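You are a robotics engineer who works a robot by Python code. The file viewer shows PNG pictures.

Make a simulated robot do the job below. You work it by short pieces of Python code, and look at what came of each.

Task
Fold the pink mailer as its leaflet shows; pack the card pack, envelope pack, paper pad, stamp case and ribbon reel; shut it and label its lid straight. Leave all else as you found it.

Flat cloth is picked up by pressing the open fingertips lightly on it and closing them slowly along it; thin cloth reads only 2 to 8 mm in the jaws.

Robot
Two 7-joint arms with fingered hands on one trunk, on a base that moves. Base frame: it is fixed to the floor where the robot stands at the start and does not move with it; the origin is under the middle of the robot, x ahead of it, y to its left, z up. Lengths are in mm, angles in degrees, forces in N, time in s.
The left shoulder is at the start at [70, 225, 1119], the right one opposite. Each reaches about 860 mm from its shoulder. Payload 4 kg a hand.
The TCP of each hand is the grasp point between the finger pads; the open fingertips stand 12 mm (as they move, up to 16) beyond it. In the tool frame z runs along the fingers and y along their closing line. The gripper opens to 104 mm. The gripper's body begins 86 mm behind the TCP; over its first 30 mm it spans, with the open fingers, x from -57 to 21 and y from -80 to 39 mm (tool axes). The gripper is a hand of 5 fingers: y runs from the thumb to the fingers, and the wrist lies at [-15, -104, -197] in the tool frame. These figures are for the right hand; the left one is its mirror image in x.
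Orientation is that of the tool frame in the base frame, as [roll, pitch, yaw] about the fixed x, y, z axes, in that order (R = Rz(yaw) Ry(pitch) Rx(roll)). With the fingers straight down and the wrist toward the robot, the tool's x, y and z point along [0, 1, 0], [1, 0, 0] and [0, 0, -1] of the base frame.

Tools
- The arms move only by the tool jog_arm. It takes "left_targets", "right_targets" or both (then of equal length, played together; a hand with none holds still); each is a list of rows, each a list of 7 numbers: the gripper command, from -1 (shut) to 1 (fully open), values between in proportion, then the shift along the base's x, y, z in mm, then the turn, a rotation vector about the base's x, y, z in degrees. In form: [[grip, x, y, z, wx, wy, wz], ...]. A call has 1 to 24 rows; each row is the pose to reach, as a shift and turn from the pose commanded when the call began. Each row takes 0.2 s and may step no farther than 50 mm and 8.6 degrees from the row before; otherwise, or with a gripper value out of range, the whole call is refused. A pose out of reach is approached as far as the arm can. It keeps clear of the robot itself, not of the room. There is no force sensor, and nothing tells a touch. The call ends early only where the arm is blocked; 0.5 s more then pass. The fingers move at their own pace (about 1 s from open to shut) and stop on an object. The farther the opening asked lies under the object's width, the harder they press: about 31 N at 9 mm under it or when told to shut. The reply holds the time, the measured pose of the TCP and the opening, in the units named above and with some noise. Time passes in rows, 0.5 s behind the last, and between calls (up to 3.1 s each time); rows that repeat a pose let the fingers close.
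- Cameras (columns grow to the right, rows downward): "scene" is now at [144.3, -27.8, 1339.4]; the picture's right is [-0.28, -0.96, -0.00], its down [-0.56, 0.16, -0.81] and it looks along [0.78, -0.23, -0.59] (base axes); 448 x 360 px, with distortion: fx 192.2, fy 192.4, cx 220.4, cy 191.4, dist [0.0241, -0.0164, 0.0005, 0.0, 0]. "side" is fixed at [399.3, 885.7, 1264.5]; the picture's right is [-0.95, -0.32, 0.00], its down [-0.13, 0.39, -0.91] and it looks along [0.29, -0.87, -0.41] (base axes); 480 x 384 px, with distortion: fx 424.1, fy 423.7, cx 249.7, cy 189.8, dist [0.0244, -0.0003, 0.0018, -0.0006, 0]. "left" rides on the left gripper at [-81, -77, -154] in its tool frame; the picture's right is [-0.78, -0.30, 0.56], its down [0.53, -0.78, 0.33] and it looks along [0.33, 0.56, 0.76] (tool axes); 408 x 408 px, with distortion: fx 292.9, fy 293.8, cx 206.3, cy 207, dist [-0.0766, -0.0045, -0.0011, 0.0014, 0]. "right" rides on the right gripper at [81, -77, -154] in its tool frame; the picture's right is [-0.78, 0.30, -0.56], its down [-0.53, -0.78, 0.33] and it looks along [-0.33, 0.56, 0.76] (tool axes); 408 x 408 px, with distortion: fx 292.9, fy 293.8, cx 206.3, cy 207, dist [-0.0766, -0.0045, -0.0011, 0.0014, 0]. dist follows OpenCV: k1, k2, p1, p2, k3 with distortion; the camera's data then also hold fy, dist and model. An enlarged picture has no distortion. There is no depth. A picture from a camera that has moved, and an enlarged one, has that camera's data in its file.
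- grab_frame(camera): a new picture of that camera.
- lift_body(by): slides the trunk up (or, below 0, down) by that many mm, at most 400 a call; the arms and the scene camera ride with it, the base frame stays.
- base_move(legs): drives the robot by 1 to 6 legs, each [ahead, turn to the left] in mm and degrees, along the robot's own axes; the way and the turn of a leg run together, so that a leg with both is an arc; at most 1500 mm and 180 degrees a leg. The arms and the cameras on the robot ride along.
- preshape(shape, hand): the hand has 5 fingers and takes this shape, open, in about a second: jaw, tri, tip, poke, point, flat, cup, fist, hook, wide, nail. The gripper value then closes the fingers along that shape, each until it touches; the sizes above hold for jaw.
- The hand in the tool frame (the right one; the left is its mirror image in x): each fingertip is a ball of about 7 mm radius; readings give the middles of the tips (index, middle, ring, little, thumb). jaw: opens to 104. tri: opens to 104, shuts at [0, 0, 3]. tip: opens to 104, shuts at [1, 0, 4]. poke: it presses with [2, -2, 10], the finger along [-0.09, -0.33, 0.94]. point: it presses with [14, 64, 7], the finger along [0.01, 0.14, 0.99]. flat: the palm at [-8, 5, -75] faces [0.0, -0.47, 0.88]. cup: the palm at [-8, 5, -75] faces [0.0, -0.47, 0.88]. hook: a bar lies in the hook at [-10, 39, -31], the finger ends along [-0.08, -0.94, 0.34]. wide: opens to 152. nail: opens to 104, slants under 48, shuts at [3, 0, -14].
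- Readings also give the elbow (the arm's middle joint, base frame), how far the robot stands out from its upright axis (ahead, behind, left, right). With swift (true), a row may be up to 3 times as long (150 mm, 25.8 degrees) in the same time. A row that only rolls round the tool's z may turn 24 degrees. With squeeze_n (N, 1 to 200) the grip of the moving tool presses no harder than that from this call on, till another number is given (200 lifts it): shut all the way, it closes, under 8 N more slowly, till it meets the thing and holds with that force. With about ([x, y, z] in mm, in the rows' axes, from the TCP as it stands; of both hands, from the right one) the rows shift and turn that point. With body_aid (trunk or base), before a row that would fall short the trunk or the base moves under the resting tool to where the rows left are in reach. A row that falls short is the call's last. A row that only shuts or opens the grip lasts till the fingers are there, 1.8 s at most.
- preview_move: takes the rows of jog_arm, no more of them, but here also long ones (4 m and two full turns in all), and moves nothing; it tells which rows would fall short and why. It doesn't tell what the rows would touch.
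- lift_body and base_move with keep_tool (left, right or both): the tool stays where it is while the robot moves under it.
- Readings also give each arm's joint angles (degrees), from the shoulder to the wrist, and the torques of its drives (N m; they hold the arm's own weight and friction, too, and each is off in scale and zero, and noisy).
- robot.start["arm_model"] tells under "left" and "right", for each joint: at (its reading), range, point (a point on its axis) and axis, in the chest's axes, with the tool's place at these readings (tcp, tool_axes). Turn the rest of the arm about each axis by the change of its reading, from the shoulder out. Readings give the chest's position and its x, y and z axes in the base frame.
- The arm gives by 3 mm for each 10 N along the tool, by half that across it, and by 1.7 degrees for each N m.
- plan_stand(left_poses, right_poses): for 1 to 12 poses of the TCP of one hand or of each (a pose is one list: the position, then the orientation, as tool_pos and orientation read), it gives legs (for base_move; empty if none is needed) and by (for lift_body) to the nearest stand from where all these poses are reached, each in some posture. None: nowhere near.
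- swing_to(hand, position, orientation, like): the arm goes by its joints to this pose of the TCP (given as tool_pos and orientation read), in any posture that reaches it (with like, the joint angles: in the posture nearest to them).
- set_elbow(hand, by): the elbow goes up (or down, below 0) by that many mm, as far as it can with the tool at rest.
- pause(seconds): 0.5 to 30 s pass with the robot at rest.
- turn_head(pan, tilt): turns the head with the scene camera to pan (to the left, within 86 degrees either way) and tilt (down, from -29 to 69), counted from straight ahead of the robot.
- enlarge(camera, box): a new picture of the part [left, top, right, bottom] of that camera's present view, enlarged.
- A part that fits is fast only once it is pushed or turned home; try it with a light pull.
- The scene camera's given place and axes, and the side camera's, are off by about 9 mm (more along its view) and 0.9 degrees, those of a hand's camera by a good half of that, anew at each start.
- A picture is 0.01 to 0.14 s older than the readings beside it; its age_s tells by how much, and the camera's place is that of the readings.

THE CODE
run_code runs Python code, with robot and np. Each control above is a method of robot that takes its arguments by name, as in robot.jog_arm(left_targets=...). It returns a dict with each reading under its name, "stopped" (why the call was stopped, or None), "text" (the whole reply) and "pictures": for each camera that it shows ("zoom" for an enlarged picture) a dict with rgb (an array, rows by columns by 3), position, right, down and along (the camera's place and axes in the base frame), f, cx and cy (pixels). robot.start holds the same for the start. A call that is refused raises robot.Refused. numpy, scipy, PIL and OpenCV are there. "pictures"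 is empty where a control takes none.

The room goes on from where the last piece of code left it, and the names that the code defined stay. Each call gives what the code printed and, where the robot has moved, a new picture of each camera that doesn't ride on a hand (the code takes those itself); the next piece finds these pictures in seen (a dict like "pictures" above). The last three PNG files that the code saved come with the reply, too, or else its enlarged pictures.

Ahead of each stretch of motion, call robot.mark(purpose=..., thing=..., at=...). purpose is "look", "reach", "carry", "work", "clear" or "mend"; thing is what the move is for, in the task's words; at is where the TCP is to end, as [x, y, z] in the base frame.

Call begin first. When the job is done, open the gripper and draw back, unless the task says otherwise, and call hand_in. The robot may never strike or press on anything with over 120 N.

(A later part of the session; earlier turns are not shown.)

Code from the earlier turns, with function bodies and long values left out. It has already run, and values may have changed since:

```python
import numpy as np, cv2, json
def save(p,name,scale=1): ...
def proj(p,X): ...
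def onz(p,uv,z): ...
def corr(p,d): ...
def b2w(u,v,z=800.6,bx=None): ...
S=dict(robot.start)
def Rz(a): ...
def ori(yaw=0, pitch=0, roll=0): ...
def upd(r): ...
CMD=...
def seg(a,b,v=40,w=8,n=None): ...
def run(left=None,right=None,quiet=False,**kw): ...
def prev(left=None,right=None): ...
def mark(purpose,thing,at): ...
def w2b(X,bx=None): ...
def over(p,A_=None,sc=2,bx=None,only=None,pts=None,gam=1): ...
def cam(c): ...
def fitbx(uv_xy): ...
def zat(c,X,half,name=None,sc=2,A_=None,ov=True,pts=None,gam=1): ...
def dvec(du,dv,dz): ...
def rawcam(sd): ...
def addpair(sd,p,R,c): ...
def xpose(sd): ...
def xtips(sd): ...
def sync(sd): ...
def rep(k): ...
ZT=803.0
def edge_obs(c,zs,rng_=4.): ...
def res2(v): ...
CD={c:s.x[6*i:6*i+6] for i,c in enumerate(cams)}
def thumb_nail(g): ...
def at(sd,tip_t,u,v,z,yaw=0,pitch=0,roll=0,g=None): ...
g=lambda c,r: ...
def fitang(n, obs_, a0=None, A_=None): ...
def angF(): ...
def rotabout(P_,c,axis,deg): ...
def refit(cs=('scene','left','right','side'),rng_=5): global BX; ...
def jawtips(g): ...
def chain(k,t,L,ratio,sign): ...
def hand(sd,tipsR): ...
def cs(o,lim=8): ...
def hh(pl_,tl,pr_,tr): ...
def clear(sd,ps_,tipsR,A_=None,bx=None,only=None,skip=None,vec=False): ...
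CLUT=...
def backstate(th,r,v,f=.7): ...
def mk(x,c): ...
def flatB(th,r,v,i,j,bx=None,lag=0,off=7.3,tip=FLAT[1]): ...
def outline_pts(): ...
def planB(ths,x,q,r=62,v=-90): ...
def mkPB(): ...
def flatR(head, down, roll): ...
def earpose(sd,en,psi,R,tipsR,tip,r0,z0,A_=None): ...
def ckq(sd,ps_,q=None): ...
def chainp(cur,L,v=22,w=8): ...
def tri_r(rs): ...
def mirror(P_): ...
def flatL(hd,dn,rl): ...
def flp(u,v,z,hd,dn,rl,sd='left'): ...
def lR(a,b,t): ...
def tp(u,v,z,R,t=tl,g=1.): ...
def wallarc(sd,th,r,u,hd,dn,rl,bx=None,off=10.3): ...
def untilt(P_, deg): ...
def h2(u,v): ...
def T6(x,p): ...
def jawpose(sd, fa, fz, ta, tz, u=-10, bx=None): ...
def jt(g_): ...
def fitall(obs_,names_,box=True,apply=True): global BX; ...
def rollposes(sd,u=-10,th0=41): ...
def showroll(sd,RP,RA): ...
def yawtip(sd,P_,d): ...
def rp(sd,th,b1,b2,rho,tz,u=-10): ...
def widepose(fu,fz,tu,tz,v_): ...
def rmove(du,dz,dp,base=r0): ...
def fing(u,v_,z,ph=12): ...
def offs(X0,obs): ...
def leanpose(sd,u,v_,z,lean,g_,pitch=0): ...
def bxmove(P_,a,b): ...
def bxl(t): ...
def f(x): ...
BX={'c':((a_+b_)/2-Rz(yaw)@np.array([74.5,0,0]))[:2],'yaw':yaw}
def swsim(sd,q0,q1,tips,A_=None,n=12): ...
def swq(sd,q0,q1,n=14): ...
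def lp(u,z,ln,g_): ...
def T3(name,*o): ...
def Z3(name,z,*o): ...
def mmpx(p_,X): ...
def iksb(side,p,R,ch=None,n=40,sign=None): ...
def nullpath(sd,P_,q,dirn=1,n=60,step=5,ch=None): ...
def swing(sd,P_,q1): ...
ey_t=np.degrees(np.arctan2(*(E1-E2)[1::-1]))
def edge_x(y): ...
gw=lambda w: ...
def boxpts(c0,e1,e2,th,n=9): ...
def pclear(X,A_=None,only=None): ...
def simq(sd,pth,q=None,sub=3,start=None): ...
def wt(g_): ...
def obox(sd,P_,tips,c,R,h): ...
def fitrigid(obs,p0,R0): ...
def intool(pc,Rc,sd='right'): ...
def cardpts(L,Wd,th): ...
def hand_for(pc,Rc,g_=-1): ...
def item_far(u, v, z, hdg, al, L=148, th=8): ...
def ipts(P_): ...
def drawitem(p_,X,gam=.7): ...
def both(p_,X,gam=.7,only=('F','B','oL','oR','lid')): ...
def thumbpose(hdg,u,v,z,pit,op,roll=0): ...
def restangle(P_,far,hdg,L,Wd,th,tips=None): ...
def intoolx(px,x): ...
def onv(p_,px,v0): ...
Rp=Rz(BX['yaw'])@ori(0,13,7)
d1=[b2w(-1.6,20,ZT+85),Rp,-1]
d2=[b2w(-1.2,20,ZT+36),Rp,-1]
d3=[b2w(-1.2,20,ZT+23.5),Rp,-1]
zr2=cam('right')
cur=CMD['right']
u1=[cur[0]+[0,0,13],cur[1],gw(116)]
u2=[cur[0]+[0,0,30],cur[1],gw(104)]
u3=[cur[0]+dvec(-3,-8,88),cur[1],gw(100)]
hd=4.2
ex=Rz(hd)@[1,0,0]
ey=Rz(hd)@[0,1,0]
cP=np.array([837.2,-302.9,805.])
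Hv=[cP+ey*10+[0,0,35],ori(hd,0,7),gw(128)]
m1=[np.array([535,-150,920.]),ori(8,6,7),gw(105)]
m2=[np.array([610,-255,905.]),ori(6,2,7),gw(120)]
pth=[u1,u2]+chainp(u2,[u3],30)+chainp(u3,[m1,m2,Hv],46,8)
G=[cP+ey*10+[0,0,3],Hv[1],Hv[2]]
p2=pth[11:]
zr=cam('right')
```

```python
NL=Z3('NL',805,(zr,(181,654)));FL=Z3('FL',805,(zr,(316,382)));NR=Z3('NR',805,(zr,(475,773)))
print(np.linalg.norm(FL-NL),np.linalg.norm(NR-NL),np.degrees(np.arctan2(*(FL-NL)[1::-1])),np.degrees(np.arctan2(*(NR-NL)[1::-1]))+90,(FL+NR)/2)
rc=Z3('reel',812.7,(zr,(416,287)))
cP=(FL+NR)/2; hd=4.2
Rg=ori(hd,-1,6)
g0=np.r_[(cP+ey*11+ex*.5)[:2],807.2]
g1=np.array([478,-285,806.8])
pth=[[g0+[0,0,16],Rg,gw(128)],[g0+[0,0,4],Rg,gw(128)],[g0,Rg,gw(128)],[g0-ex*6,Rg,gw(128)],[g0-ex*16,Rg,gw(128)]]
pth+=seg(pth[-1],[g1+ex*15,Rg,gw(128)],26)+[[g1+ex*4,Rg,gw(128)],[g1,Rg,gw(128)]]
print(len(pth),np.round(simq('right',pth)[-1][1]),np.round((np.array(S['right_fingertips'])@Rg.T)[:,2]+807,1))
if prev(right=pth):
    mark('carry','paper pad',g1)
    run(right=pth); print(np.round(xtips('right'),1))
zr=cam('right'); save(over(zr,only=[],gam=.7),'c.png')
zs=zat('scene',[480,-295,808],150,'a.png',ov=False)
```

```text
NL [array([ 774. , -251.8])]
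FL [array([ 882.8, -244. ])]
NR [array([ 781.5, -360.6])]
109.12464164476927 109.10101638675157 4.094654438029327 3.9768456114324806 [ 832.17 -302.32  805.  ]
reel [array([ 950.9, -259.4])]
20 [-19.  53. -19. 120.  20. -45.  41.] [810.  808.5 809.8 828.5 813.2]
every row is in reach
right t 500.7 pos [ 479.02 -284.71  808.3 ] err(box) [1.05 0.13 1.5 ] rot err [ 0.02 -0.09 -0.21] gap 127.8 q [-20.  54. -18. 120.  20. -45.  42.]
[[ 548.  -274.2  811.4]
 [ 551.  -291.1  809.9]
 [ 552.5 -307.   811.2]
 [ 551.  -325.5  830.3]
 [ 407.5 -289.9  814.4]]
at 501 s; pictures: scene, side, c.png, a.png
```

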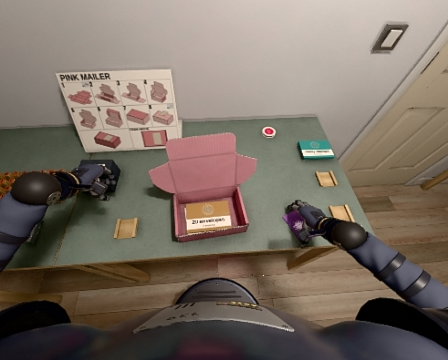

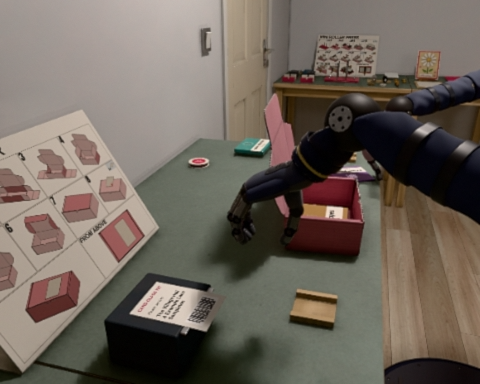

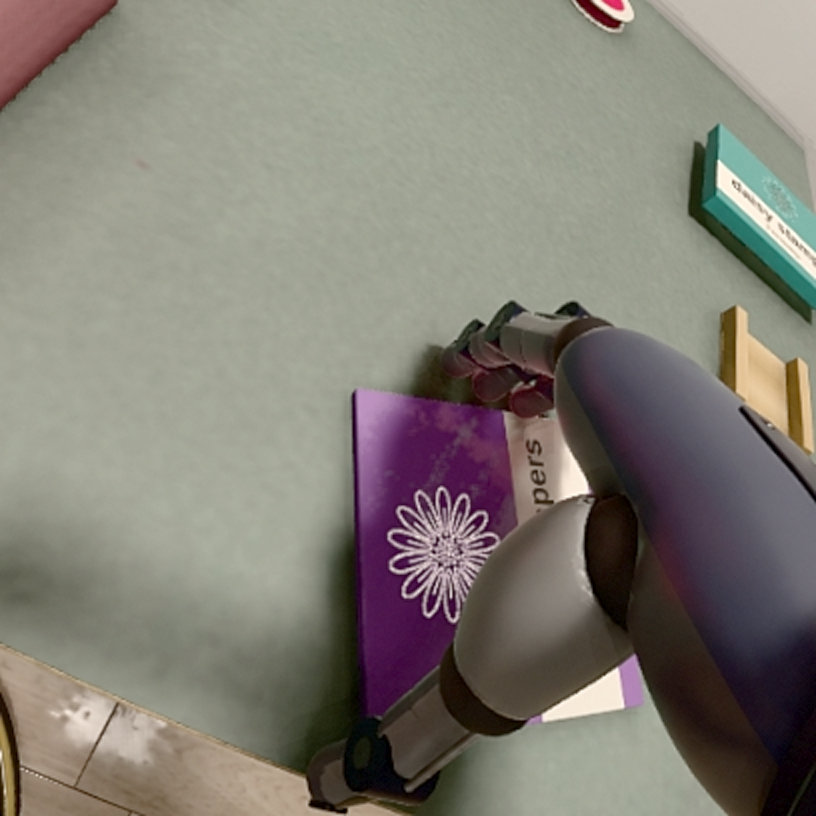

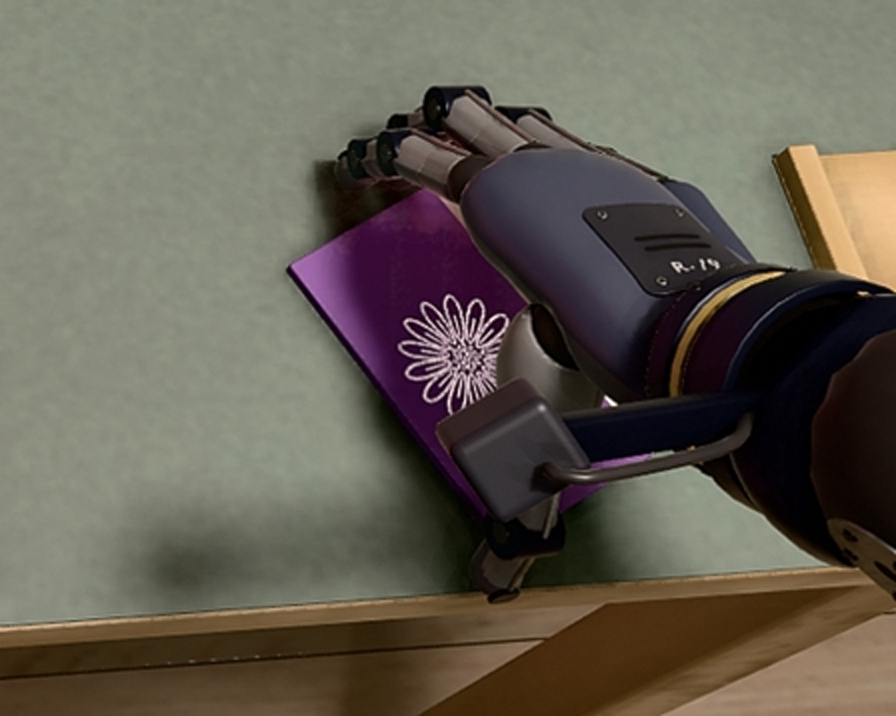

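```python
FL=Z3('FL',805,(zr,(357,389)),(zs,(288,268))); NR=Z3('NR',805,(zr,(642,705))); a=Z3('left edge',805,(zr,(364,710))); b=Z3('far edge',805,(zr,(503,410)),(zs,(423,190)))
cP=(FL+NR)/2; dg=np.degrees(np.arctan2(*(FL-NR)[1::-1]))-45
print(cP,np.linalg.norm(FL-NR)/2**.5,dg,np.degrees(np.arctan2(*(FL-a)[1::-1])))
ex=Rz(dg)@[1,0,0]; ey=Rz(dg)@[0,1,0]
print(np.round((xtips('right')-cP)@np.c_[ex,ey],1)); print(edge_x(cP[1]))
```

```text
FL [array([ 514. , -247.3]), array([ 515.4, -247.3])]
NR [array([ 467.3, -394.8])]
left edge [array([ 424.3, -293.2])]
far edge [array([ 544. , -301.8]), array([ 544.7, -300.7])]
[ 491.01 -321.07  805.  ] 109.52154419907964 27.187168080021664 26.883094444010183
[[ 72.1  15.7]
 [ 67.   -0.8]
 [ 61.1 -15.6]
 [ 51.3 -31.4]
 [-60.   65.9]]
406.4910282600888
at 501 s; pictures: none, as the robot has not moved
```

```python
TG=np.array(S['right_fingertips']); Rg=ori(12,-1,6)
r0=np.r_[(cP+ex*66-ey*41)[:2],0]
t0=r0-Rg@TG[2]; t0[2]=806.6
t1=t0+[-70,-18,0]
cur=CMD['right']
pth=chainp(cur,[[np.r_[(cur[0][:2]+t0[:2])/2+[5,0],808.5],ori(8,-1,6),gw(128)],[t0,Rg,gw(128)]],25,8)+seg([t0,Rg,gw(128)],[t1,Rg,gw(128)],12)
for P_ in pth[:4]: print(np.round((TG[:3]@P_[1].T+P_[0]-cP)@np.c_[ex,ey]).tolist())
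if prev(right=pth):
    mark('carry','paper pad',t1)
    run(right=pth); print(np.round(xtips('right'),1))
zr=cam('right'); save(over(zr,only=[],gam=.7),'c.png')
zs=zat('scene',[430,-325,808],130,'a.png',ov=False)
```

```text
[[76.0, 1.0], [73.0, -15.0], [68.0, -31.0]]
[[73.0, -9.0], [70.0, -26.0], [66.0, -41.0]]
[[63.0, -6.0], [60.0, -23.0], [56.0, -39.0]]
[[52.0, -4.0], [50.0, -21.0], [46.0, -36.0]]
every row is in reach
right t 503.2 pos [ 423.05 -333.35  806.15] err(box) [ 0.45  0.13 -0.45] rot err [-0.18 -0.34  0.01] gap 127.8 q [-39.  68.  -9. 120.  22. -26.  43.]
[[ 489.9 -313.3  809.5]
 [ 495.2 -329.7  808. ]
 [ 499.1 -345.2  809.4]
 [ 499.9 -363.7  828.6]
 [ 352.9 -348.4  812. ]]
at 503 s; pictures: scene, side, c.png, a.png
```

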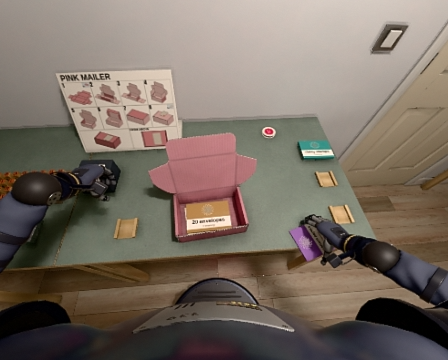

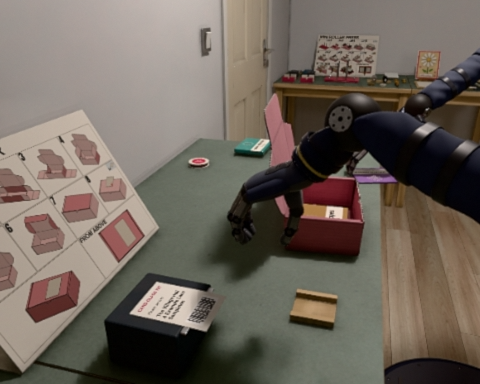

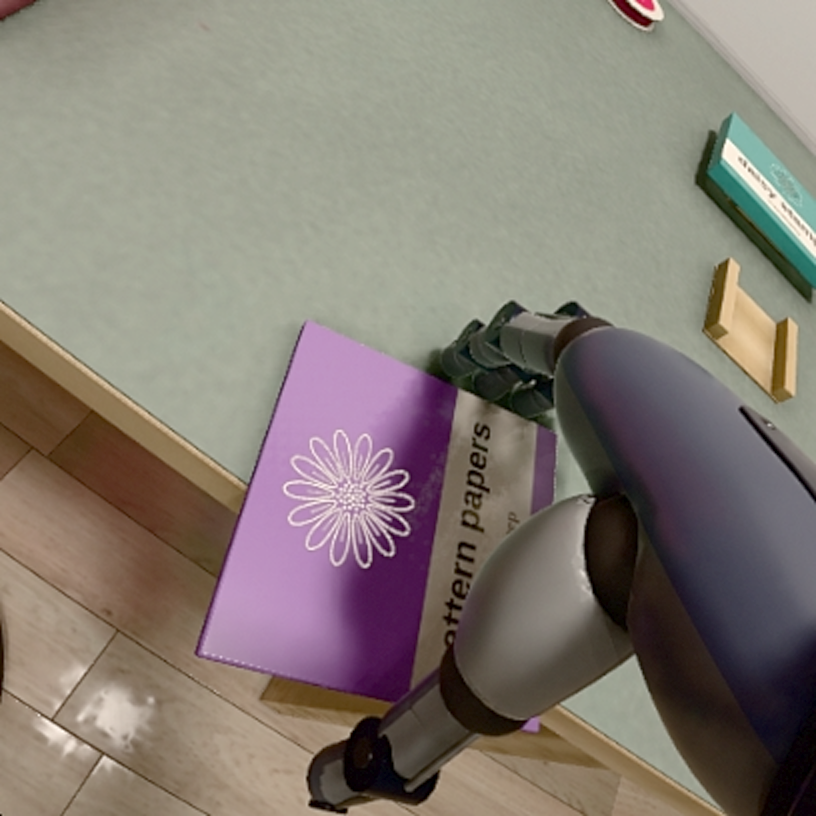

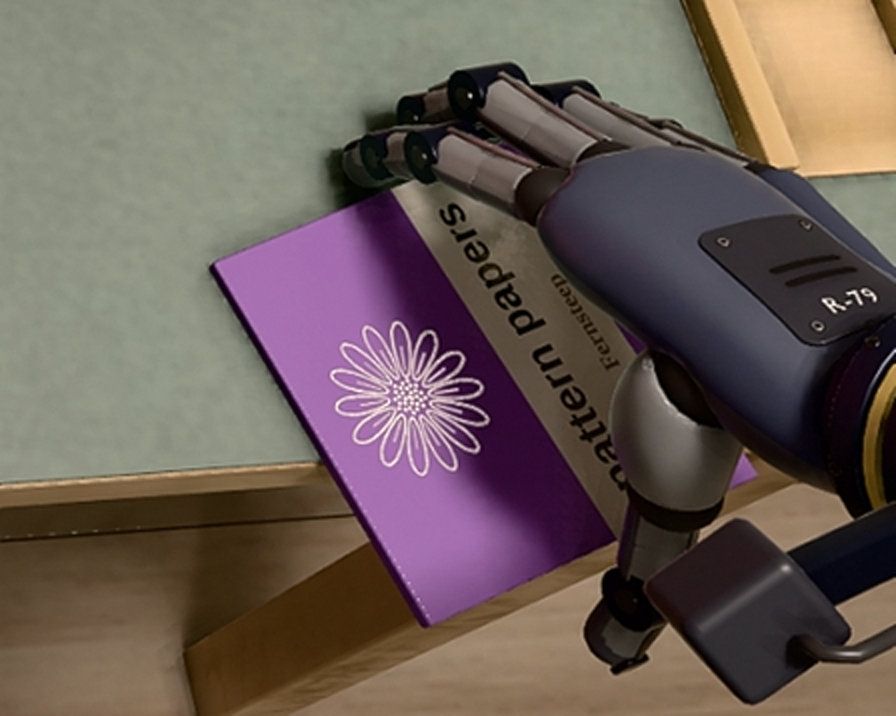

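```python
FL=Z3('FL',805,(zr,(307,322)),(zs,(214,262))); NL=Z3('NL',805,(zr,(200,655)),(zs,(427,624))); NR=Z3('NR',805,(zr,(538,731)),(zs,(757,476))); FR=Z3('FR',805,(zr,(556,432)))
cP=(FL+NR)/2; hd=np.degrees(np.arctan2(*(FL-NL)[1::-1])); print(cP,hd,np.degrees(np.arctan2(*(NR-NL)[1::-1]))+90,'COM inside',cP[0]-edge_x(cP[1]))
ex=Rz(hd)@[1,0,0]; ey=Rz(hd)@[0,1,0]; nr=cP-ex*55
TAB=(np.array([edge_x(-281),-281,780])+Rz(ey_t-90)@[300,0,0],Rz(ey_t-90),np.array([300,900,20]))
PADB=(cP-[0,0,2.5],Rz(hd),np.array([55,55,2.5]))
Rpin=ori(hd,72,0)
Ppin=[np.r_[(nr+ex*20+ey*8)[:2],803.0],Rpin,gw(40)]
Ppre=[Ppin[0]-ex*45,Rpin,gw(44)]
cur=CMD['right']
u1=[cur[0]+[4,1,22],cur[1],gw(115)]
for mh in (14,20,26):
    m1=[np.array([405,-335,862.]),ori(mh,16,3),gw(70)]; m2=[Ppre[0]+[8,2,36],ori((mh+hd)/2,46,0),gw(44)]
    pth=chainp(cur,[u1,m1,m2,Ppre],40,8)+seg(Ppre,Ppin,16)
    oo=simq('right',pth); i=np.argmin([abs(q[5]) for _,q in oo])
    print(mh,all(a for a,_ in oo),'min',np.round(oo[i][1]),'end',np.round(oo[-1][1]),'maxstep',np.round(max(np.abs(oo[k+1][1]-oo[k][1]).max() for k in range(len(oo)-1))))
for P_ in pth: print(np.round(P_[0]),obox('right',P_,wt(P_[2]),*TAB),obox('right',P_,wt(P_[2]),*PADB))
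print(obox('right',Ppin,wt(gw(6)),*TAB))
```

```text
FL [array([ 458.7, -263.6]), array([ 462.6, -262.7])]
NL [array([ 356.4, -302.5]), array([ 358.6, -301.3])]
NR [array([ 395.1, -404.1]), array([ 397.7, -406. ])]
FR [array([ 498.4, -364.9])]
[ 428.49 -334.09  805.  ] 20.58256559894526 20.64147380145083 COM inside 21.263163146406725
14 True min [-65.  45.  14. 123.   2.   1.  38.] end [-33.  23.   4.  67.  -4.  79.  25.] maxstep 13.0
20 True min [-66.  50.  15. 121.  -5.   5.  45.] end [-33.  21.   7.  67.  -7.  79.  27.] maxstep 21.0
26 True min [-66.  60.  17. 123.  81.  -6. -34.] end [ -27.    6.   32.   67.  145.  -86. -137.] maxstep 75.0
[ 427. -333.  829.] 15(middletip) 10(middletip)
[ 419. -333.  840.] 32(middletip) 22(thumbtip)
[ 412. -334.  851.] 45(middletip) 26(thumbtip)
[ 405. -335.  862.] 52(thumbtip) 33(thumbtip)
[ 393. -339.  856.] 50(thumbtip) 25(thumbtip)
[ 382. -344.  850.] 51(thumbtip) 22(thumbtip)
[ 370. -348.  845.] 51(middletip) 23(thumbtip)
[ 359. -353.  839.] 51(middletip) 27(thumbtip)
[ 357. -353.  830.] 47(middletip) 25(thumbtip)
[ 355. -354.  821.] 44(middletip) 25(thumbtip)
[ 353. -354.  812.] 42(middletip) 23(middletip)
[ 351. -355.  803.] 41(middletip) 18(middletip)
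[ 365. -349.  803.] 29(middletip) 15(middletip)
[ 379. -344.  803.] 22(middletip) 15(middletip)
[ 393. -339.  803.] 10(thumbtip) 14(thumb)
4(middletip)
at 503 s; pictures: none, as the robot has not moved
```

```python
mh=14
m1=[np.array([408,-335,862.]),ori(mh,16,3),gw(70)]; m2=[Ppre[0]+[8,2,36],ori((mh+hd)/2,46,0),gw(44)]
pth=chainp(cur,[u1,m1,m2,Ppre],40,8)+seg(Ppre,[Ppin[0]-ex*6,Rpin,gw(38)],20)+[[Ppin[0],Rpin,gw(32)],[Ppin[0],Rpin,gw(28)],[Ppin[0],Rpin,-1]]+[[Ppin[0],Rpin,-1]]*3
mark('reach','paper pad',Ppin[0])
if prev(right=pth):
    if run(right=pth,squeeze_n=200):
        print(S['right_fingertips'],S['right_finger_gap']); print(np.round(xtips('right'),1))
zr=cam('right'); save(over(zr,only=[],gam=.7),'c.png')
zs=zat('scene',[430,-325,808],130,'a.png',ov=False)
```

```text
every row is in reach
right t 508.9 pos [ 392.98 -338.65  803.97] err(box) [0.1  0.24 0.97] rot err [-0.05 -0.59  0.22] gap 1.3 q [-33.  23.   4.  67.  -3.  80.  25.]
[[5.5, 8.1, 5.4], [-10.1, 9.2, 3.2], [-27.4, 8.1, 0.2], [-43.1, 5.6, -11.8], [0.3, -8.5, 2.3]] 1.3
[[ 398.1 -330.8  810.1]
 [ 402.  -346.   811.8]
 [ 405.1 -363.3  811.8]
 [ 399.3 -382.3  813. ]
 [ 392.6 -338.5  795.2]]
at 509 s; pictures: scene, side, c.png, a.png
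```

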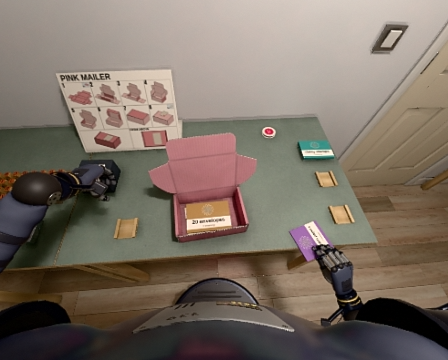

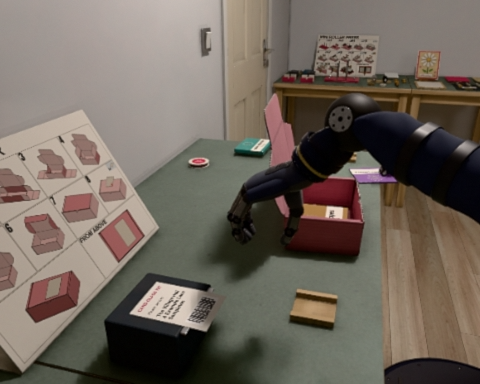

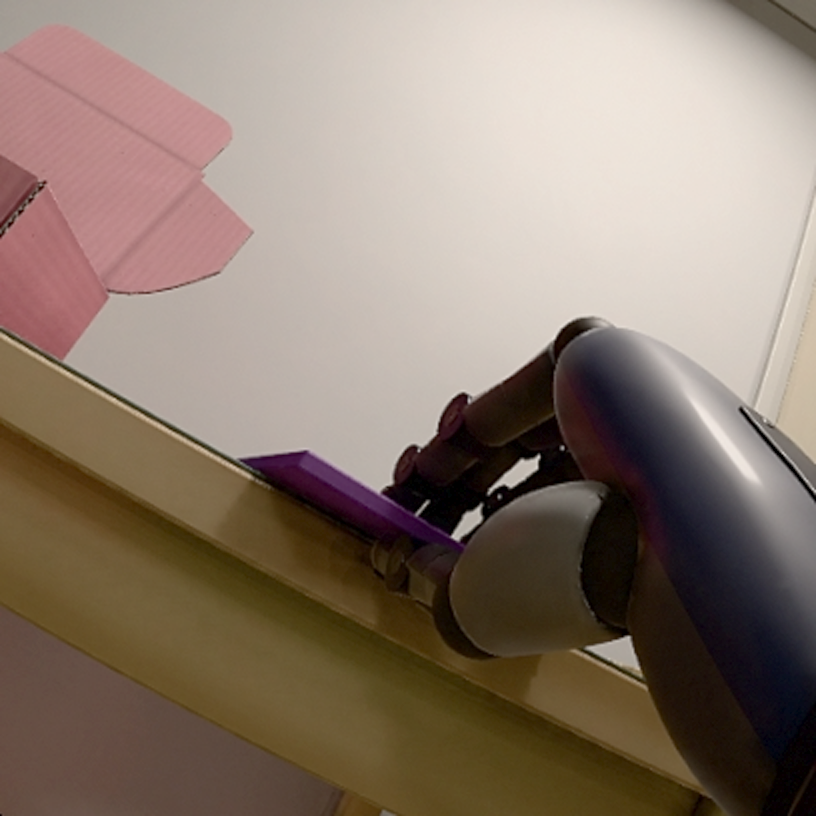

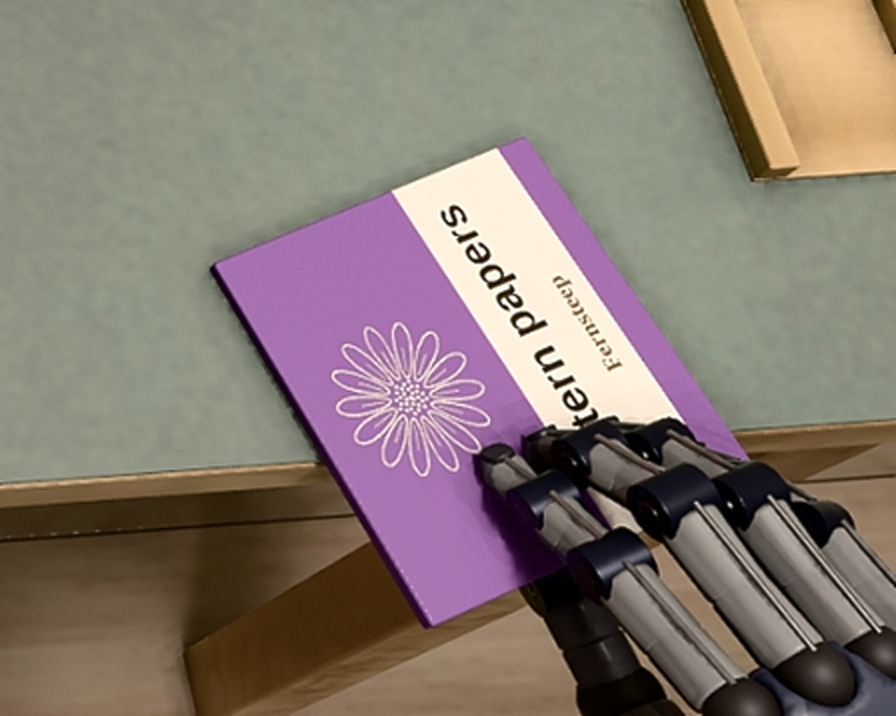

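```python
ia=np.array([-8,3.5,-19.]); iB=np.array([[0,-.1,1.],[.98,.21,.02],[-.21,.97,.1]]).T; u_,s_,vt=np.linalg.svd(iB); iB=u_@vt
CP=cardpts(110,110,5)
Hv=hand_for(*item_far(2,50,100,90,25,110,5))
cur=CMD['right']; p0=cur[0]
l1=[p0+[0,0,7],cur[1],-1]; l2=[p0+[2,1,24],cur[1],-1]; l3=[p0+[8,6,52],cur[1],-1]
m1=[np.array([420,-300,905.]),lR(cur[1],Hv[1],.15),-1]; m2=[np.array([470,-170,950.]),lR(cur[1],Hv[1],.66),-1]
pth=[l1,l2,l3]+chainp(l3,[m1,m2,Hv],36,7.5)
TG=np.array(S['right_fingertips'])
for P_,(ok,q) in list(zip(pth,simq('right',pth)))[3::2]: print(np.round(P_[0]),ok,np.round(q),cs(clear('right',P_,TG),30),'|',cs(pclear(ipts(P_)),30))
if prev(right=pth):
    mark('carry','paper pad',Hv[0])
    run(right=pth); print(S['right_fingertips'],S['right_finger_gap'])
    P_=list(xpose('right'))
    zr=cam('right'); save(both(zr,ipts(P_)),'c.png')
    zs=zat('scene',b2w(0,0,870),170); save(both(zs,ipts(P_),1),'a.png')
```

```text
[ 410. -316.  880.] True [-42.  28.   6.  88.  -3.  68.  28.]  | 
[ 428. -278.  912.] True [-39.  36.   2.  93.  -7.  67.  33.]  | 
[ 445. -235.  928.] True [-29.  41.  -6.  93. -12.  69.  39.]  | 
[ 462. -192.  942.] True [-16.  44. -15.  92. -18.  72.  47.]  | sR:29(item)
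[ 479. -138.  949.] True [ -1.  41. -25.  88. -25.  75.  54.]  | 
[498. -75. 946.] True [ 12.  33. -35.  81. -32.  79.  59.]  | 
[516. -12. 943.] True [ 25.  23. -43.  69. -37.  86.  62.]  | lid:23(item)
every row is in reach
right t 513.2 pos [517.48 -11.02 941.64] err(box) [ 1.67  0.99 -1.33] rot err [ 0.09 -0.01  0.01] gap 0.9 q [ 25.  23. -43.  68. -37.  86.  62.]
[[5.3, 9.1, 5.8], [-12.3, 6.8, 3.0], [-27.3, 5.3, -1.0], [-41.5, 2.7, -13.3], [2.4, -5.9, 0.9]] 0.9
at 513 s; pictures: scene, side, c.png, a.png
```

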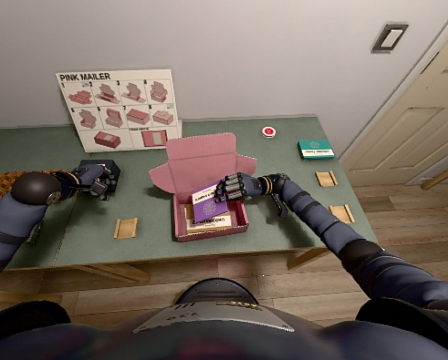

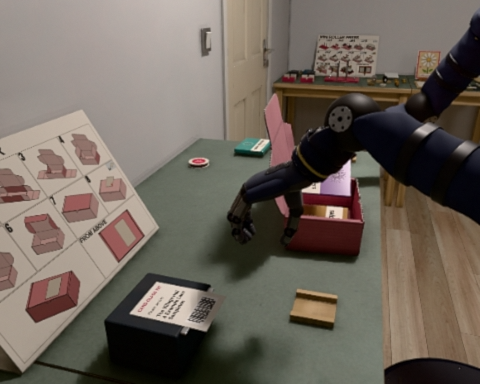

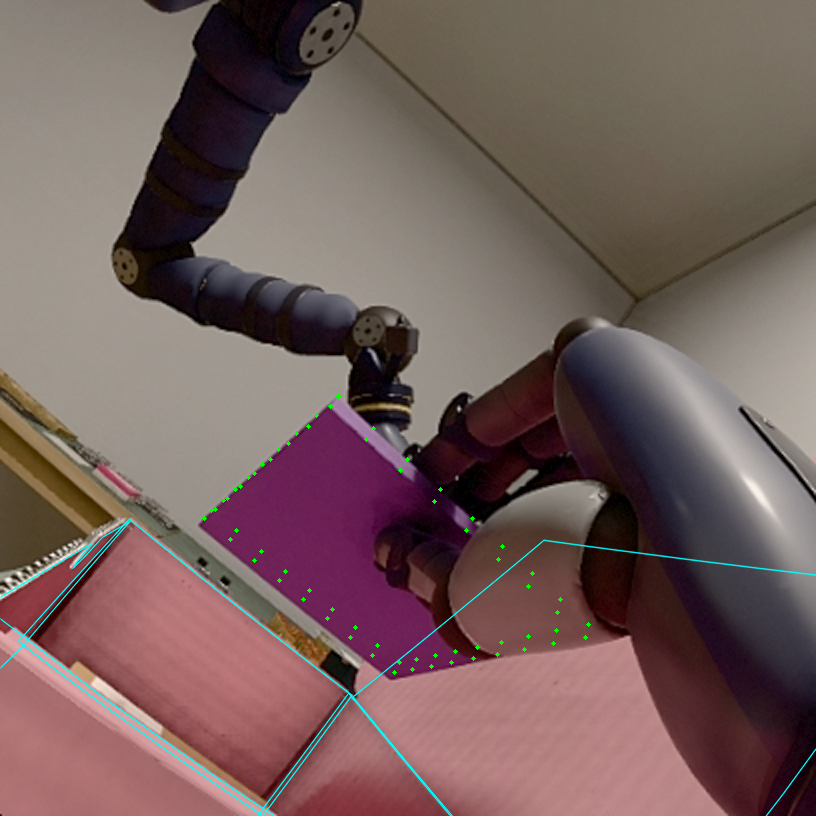

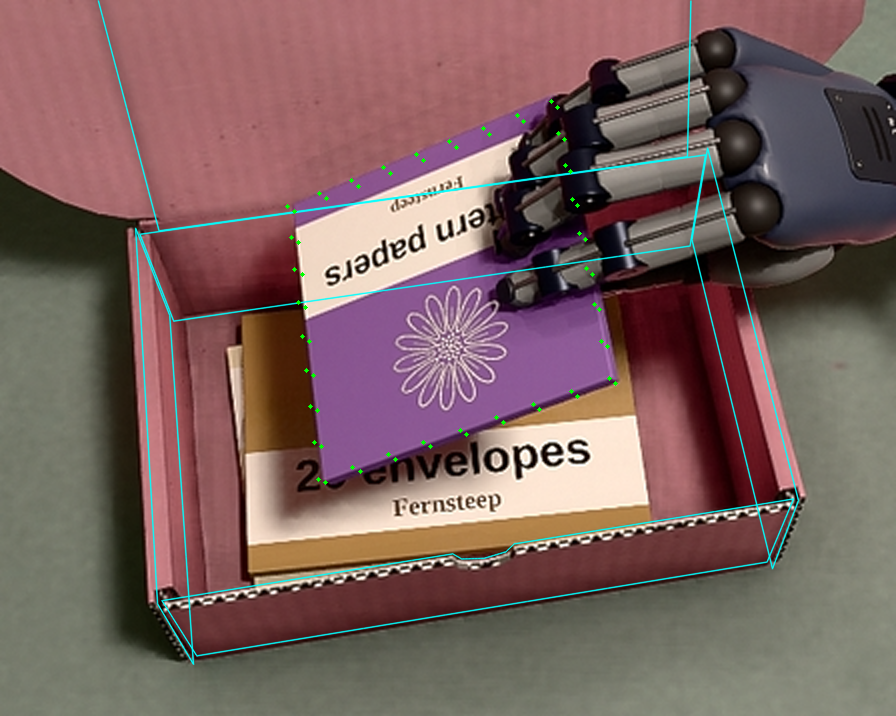

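```python
far=(3,55,13.5)
TD=hand_for(*item_far(3,55,15,90,40,110,5))
t0=w2b(TD[0]+TD[1]@TG[4]); print(t0,cs(clear('right',TD,TG),25))
LAY=[thumbpose(90,t0[0],t0[1]-3,t0[2]-4,48,24,-4),thumbpose(90,t0[0],-33,52,36,36),thumbpose(90,t0[0],-45,39,25,50),thumbpose(90,t0[0],-57,29,17,62),thumbpose(90,t0[0],-69,26,14,70)]
for P_ in LAY: print(np.round(w2b(P_[0])),cs(clear('right',P_,wt(P_[2])),14),restangle(P_,far,90,110,110,5))
A1=hand_for(*item_far(3,53,52,90,35,110,5)); A2=hand_for(*item_far(3,55,22,90,40,110,5))
pa=chainp(CMD['right'],[A1,A2],22,6)+[TD,TD]
pb=[[TD[0],TD[1],gw(12)]]+chainp([TD[0],TD[1],gw(12)],LAY,12,6.5)
for P_ in pa: print(cs(pclear(ipts(P_)),15),end=' / ')
if prev(right=pa+pb):
    mark('carry','paper pad',LAY[-1][0])
    run(right=pa+pb)
    zr=cam('right'); save(over(zr,only=[],gam=.7),'c.png')
    zs=zat('scene',b2w(0,0,840),170,'a.png',ov=False)
```

```text
[ -3.04 -16.16  66.47] fR:22(flange) oR:16(thumbbase) sR:12(thumbbase) iR:13(thumbbase)
[-4. -9. 82.]  (np.float64(38.5), (np.float64(19.337777467575528), np.str_('indextip')))
[ -3. -15.  73.]  (np.float64(31.0), (np.float64(22.89465364523893), np.str_('middletip')))
[ -3. -17.  59.]  (np.float64(24.0), (np.float64(19.273583182868514), np.str_('middletip')))
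[ -3. -21.  47.]  (np.float64(14.0), (np.float64(14.562484895827279), np.str_('middletip')))
[ -3. -28.  42.]  (0, (np.float64(19.38190363337885), np.str_('middletip')))
 /  / B:15(item) / B:15(item) / base:15(item) B:15(item) / base:15(item) B:15(item) / every row is in reach
right t 518.2 pos [516.85  -8.54 845.78] err(box) [-1.   -0.21  0.46] rot err [-0.05 -0.07 -0.08] gap 72.2 q [ 40.  34. -70.  94. -86.  50. 117.]
at 518 s; pictures: scene, side, c.png, a.png
```

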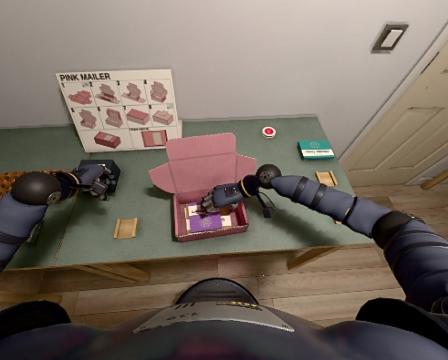

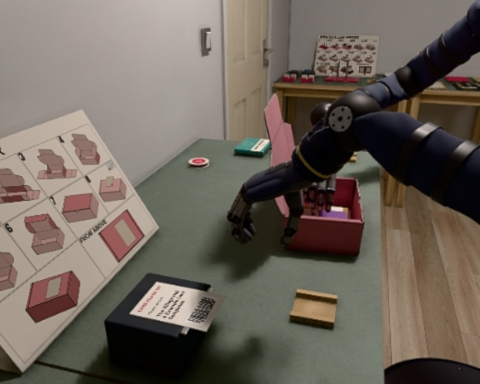

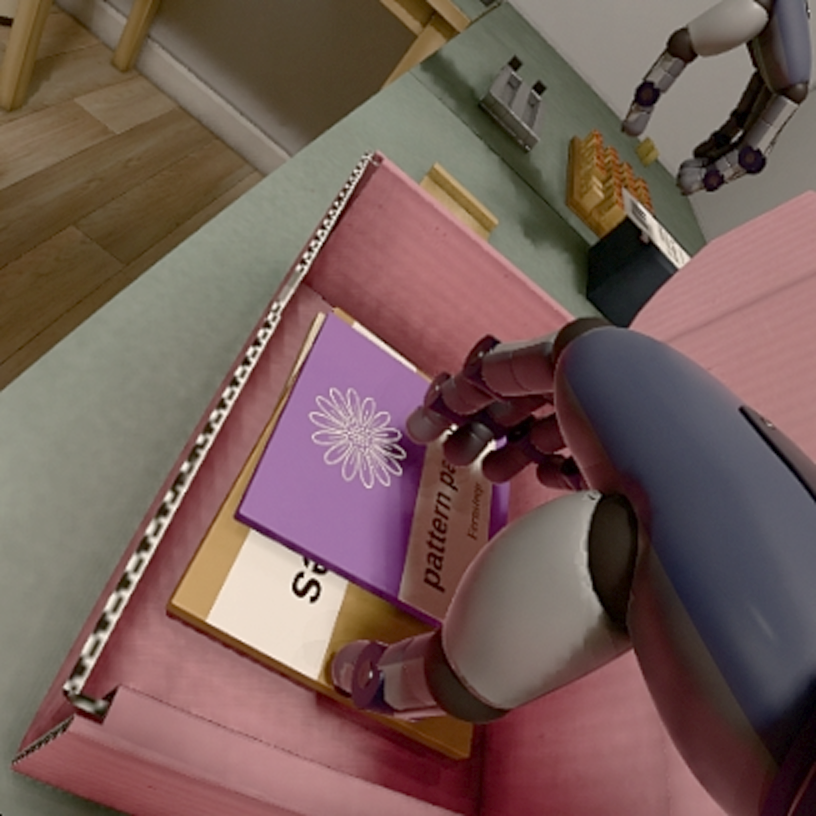

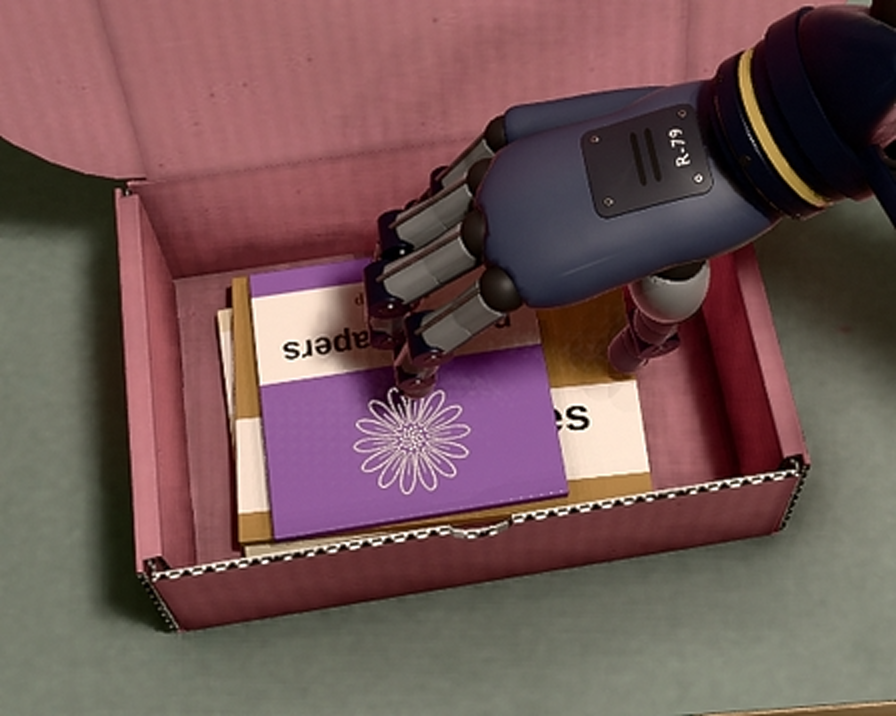

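```python
zs=zat('scene',[900,370,900],330,'a.png',ov=False)
zd=cam('side'); save(over(zd,only=[]),'b.png')
zl=cam('left'); save(over(zl,only=[]),'c.png')
```

```text
at 518 s; pictures: a.png, b.png, c.png
```

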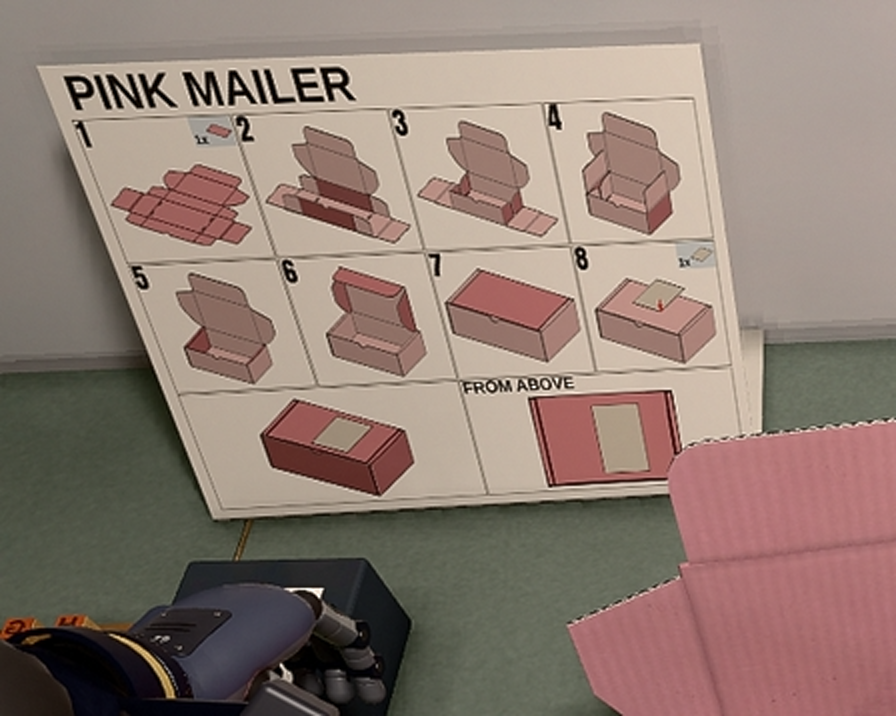

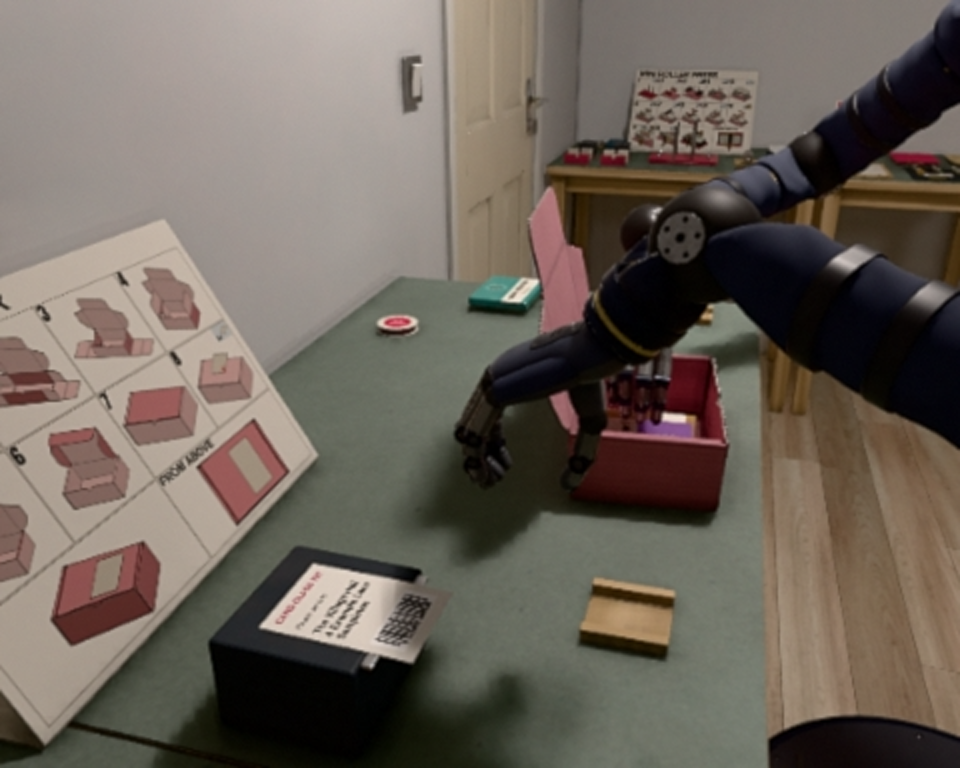

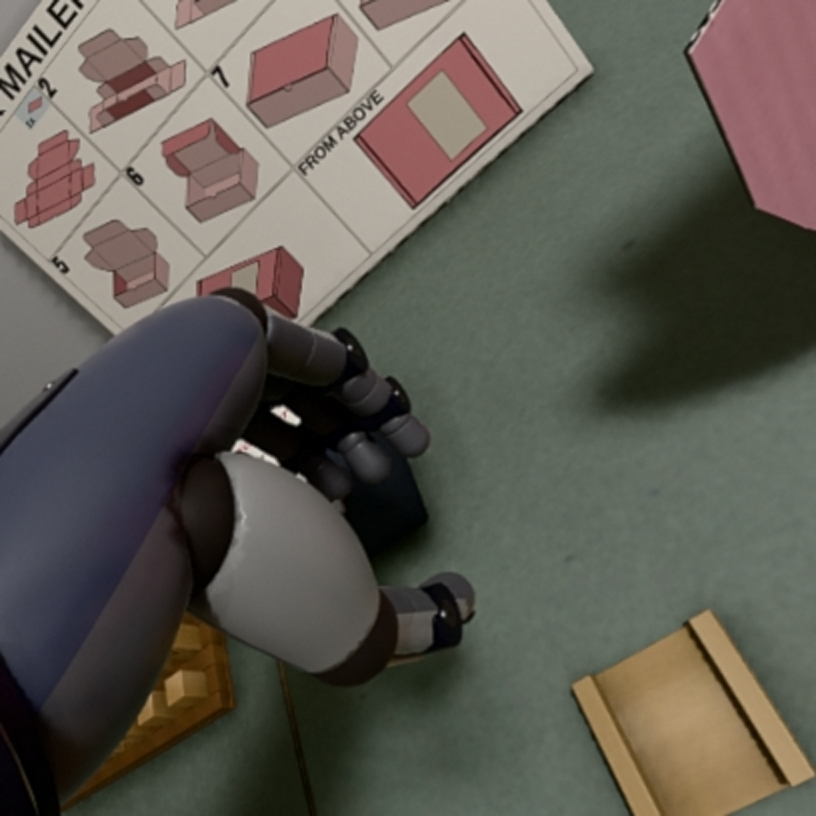

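```python
s0=corr(robot.start['pictures']['side'],CD['side'])
save(over(s0,only=[]),'a.png')
BL=T3('BL',(zs,(214,519)),(zd,(43,741))); TR=T3('TR',(zs,(699,43)),(zd,(164,220))); BR=T3('BR',(zd,(318,456)),(zl,(594,70)))
Z3('BL',802,(zs,(214,519)),(zd,(43,741))); Z3('BR',802,(zd,(318,456)),(zl,(594,70)))
zz=zat('left',BR+[35,105,50],100,'c.png',ov=False)
# rectified view of the leaflet
e1=(BR-BL); Wl=np.linalg.norm(e1); e1/=Wl; e2=TR-BR; e2-=e1*(e2@e1); Hl=np.linalg.norm(e2); e2/=Hl; print(Wl,Hl,e2)
def rect(p_,a0,a1,b0,b1,s=4):
    a,b=np.meshgrid(np.arange(a0,a1,1/s),np.arange(b1,b0,-1/s)); X=BL+a[...,None]*e1+b[...,None]*e2
    uv=proj(p_,X.reshape(-1,3)).reshape(a.shape+(2,)).astype(np.float32); return cv2.remap(np.ascontiguousarray(p_['rgb']),uv[...,0],uv[...,1],cv2.INTER_CUBIC)
save(rect(zz,215,415,0,115,5),'b.png')
```

```text
BL [833.6 575.2 806.4] [1.1, 1.1]
TR [1013.2  167.2 1066.2] [0.1, 0.1]
BR [864.1 154.8 804.5] [0.1, 0.1]
BL [array([836. , 578.4]), array([839.3, 571.6])]
BR [array([866.5, 151. ]), array([867.6, 153.9])]
421.44659040840264 301.4599336536992 [0.5  0.03 0.87]
at 518 s; pictures: a.png, c.png, b.png
```

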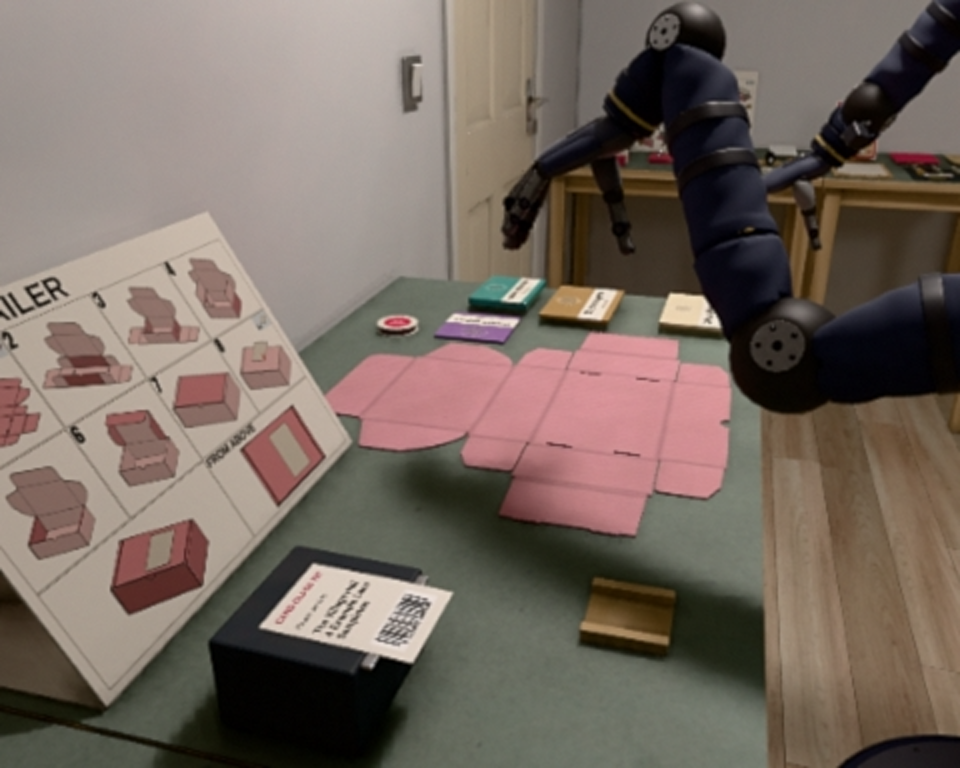

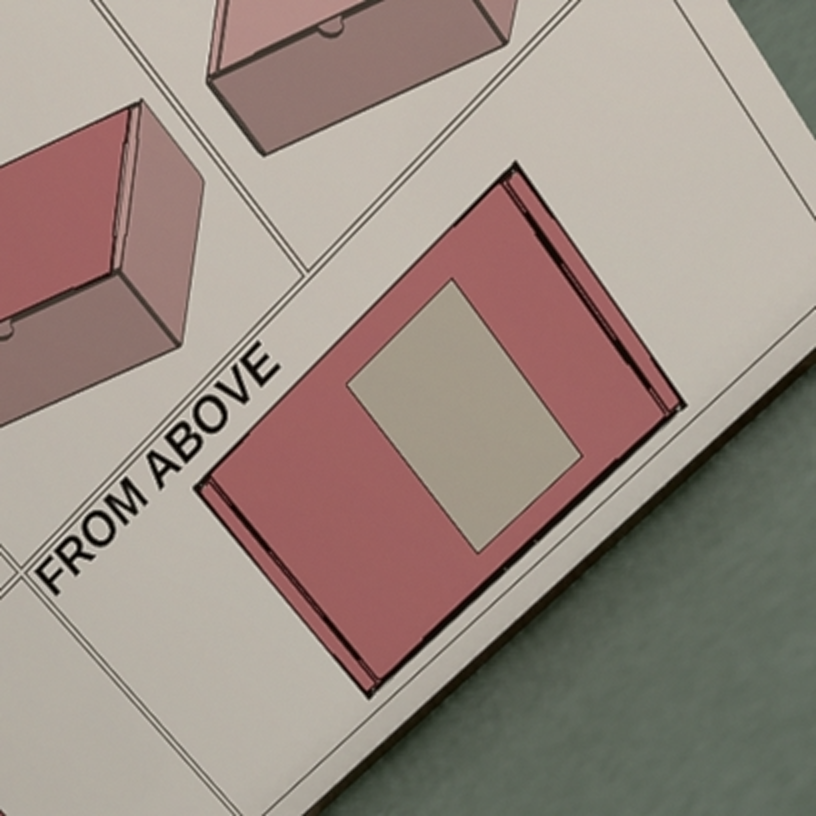

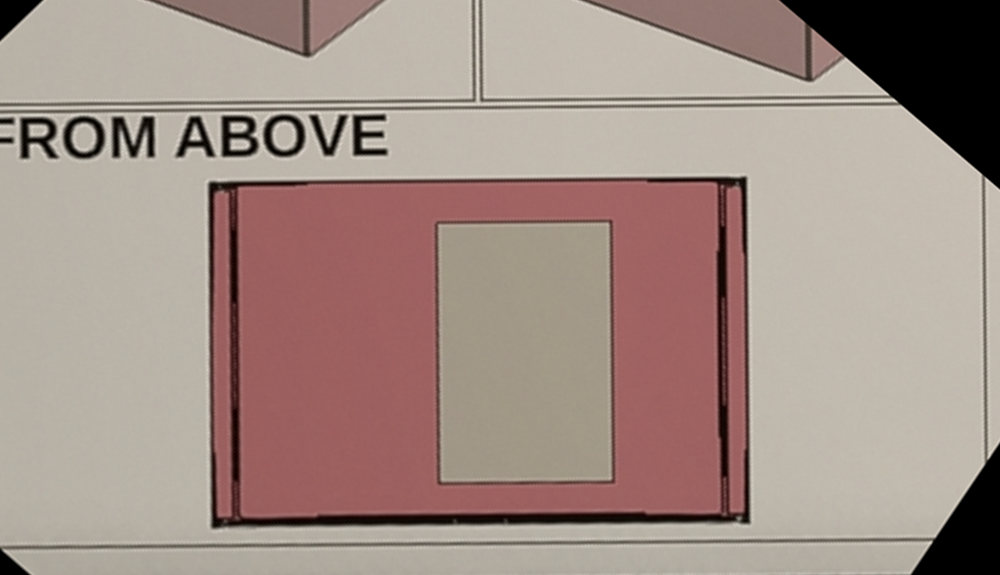

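```python
for nm,a,b,z_ in (('BL',(106,706),(43,741),805),('BR',(353,441),(318,456),804.5),('TR',(206,212),(164,220),1066)):
    p0_=onz(s0,h2(*a),z_); p1_=onz(zd,h2(*b),z_); print(nm,np.round(p0_[:2]),np.round(p1_[:2]),np.round((p1_-p0_)[:2],1),round(np.linalg.norm(p1_-p0_),1))
z1=zat('side',[900,560,850],90,'a.png',ov=False,gam=.7)
z2=zat('scene',[930,160,880],150,'b.png',ov=False,gam=.8)
```

```text
BL [819. 535.] [836. 574.] [17.9 39.1] 43.0
BR [844. 110.] [864. 155.] [20.4 45.2] 49.6
TR [996. 120.] [1013.  167.] [17.5 46.6] 49.8
at 518 s; pictures: a.png, b.png
```

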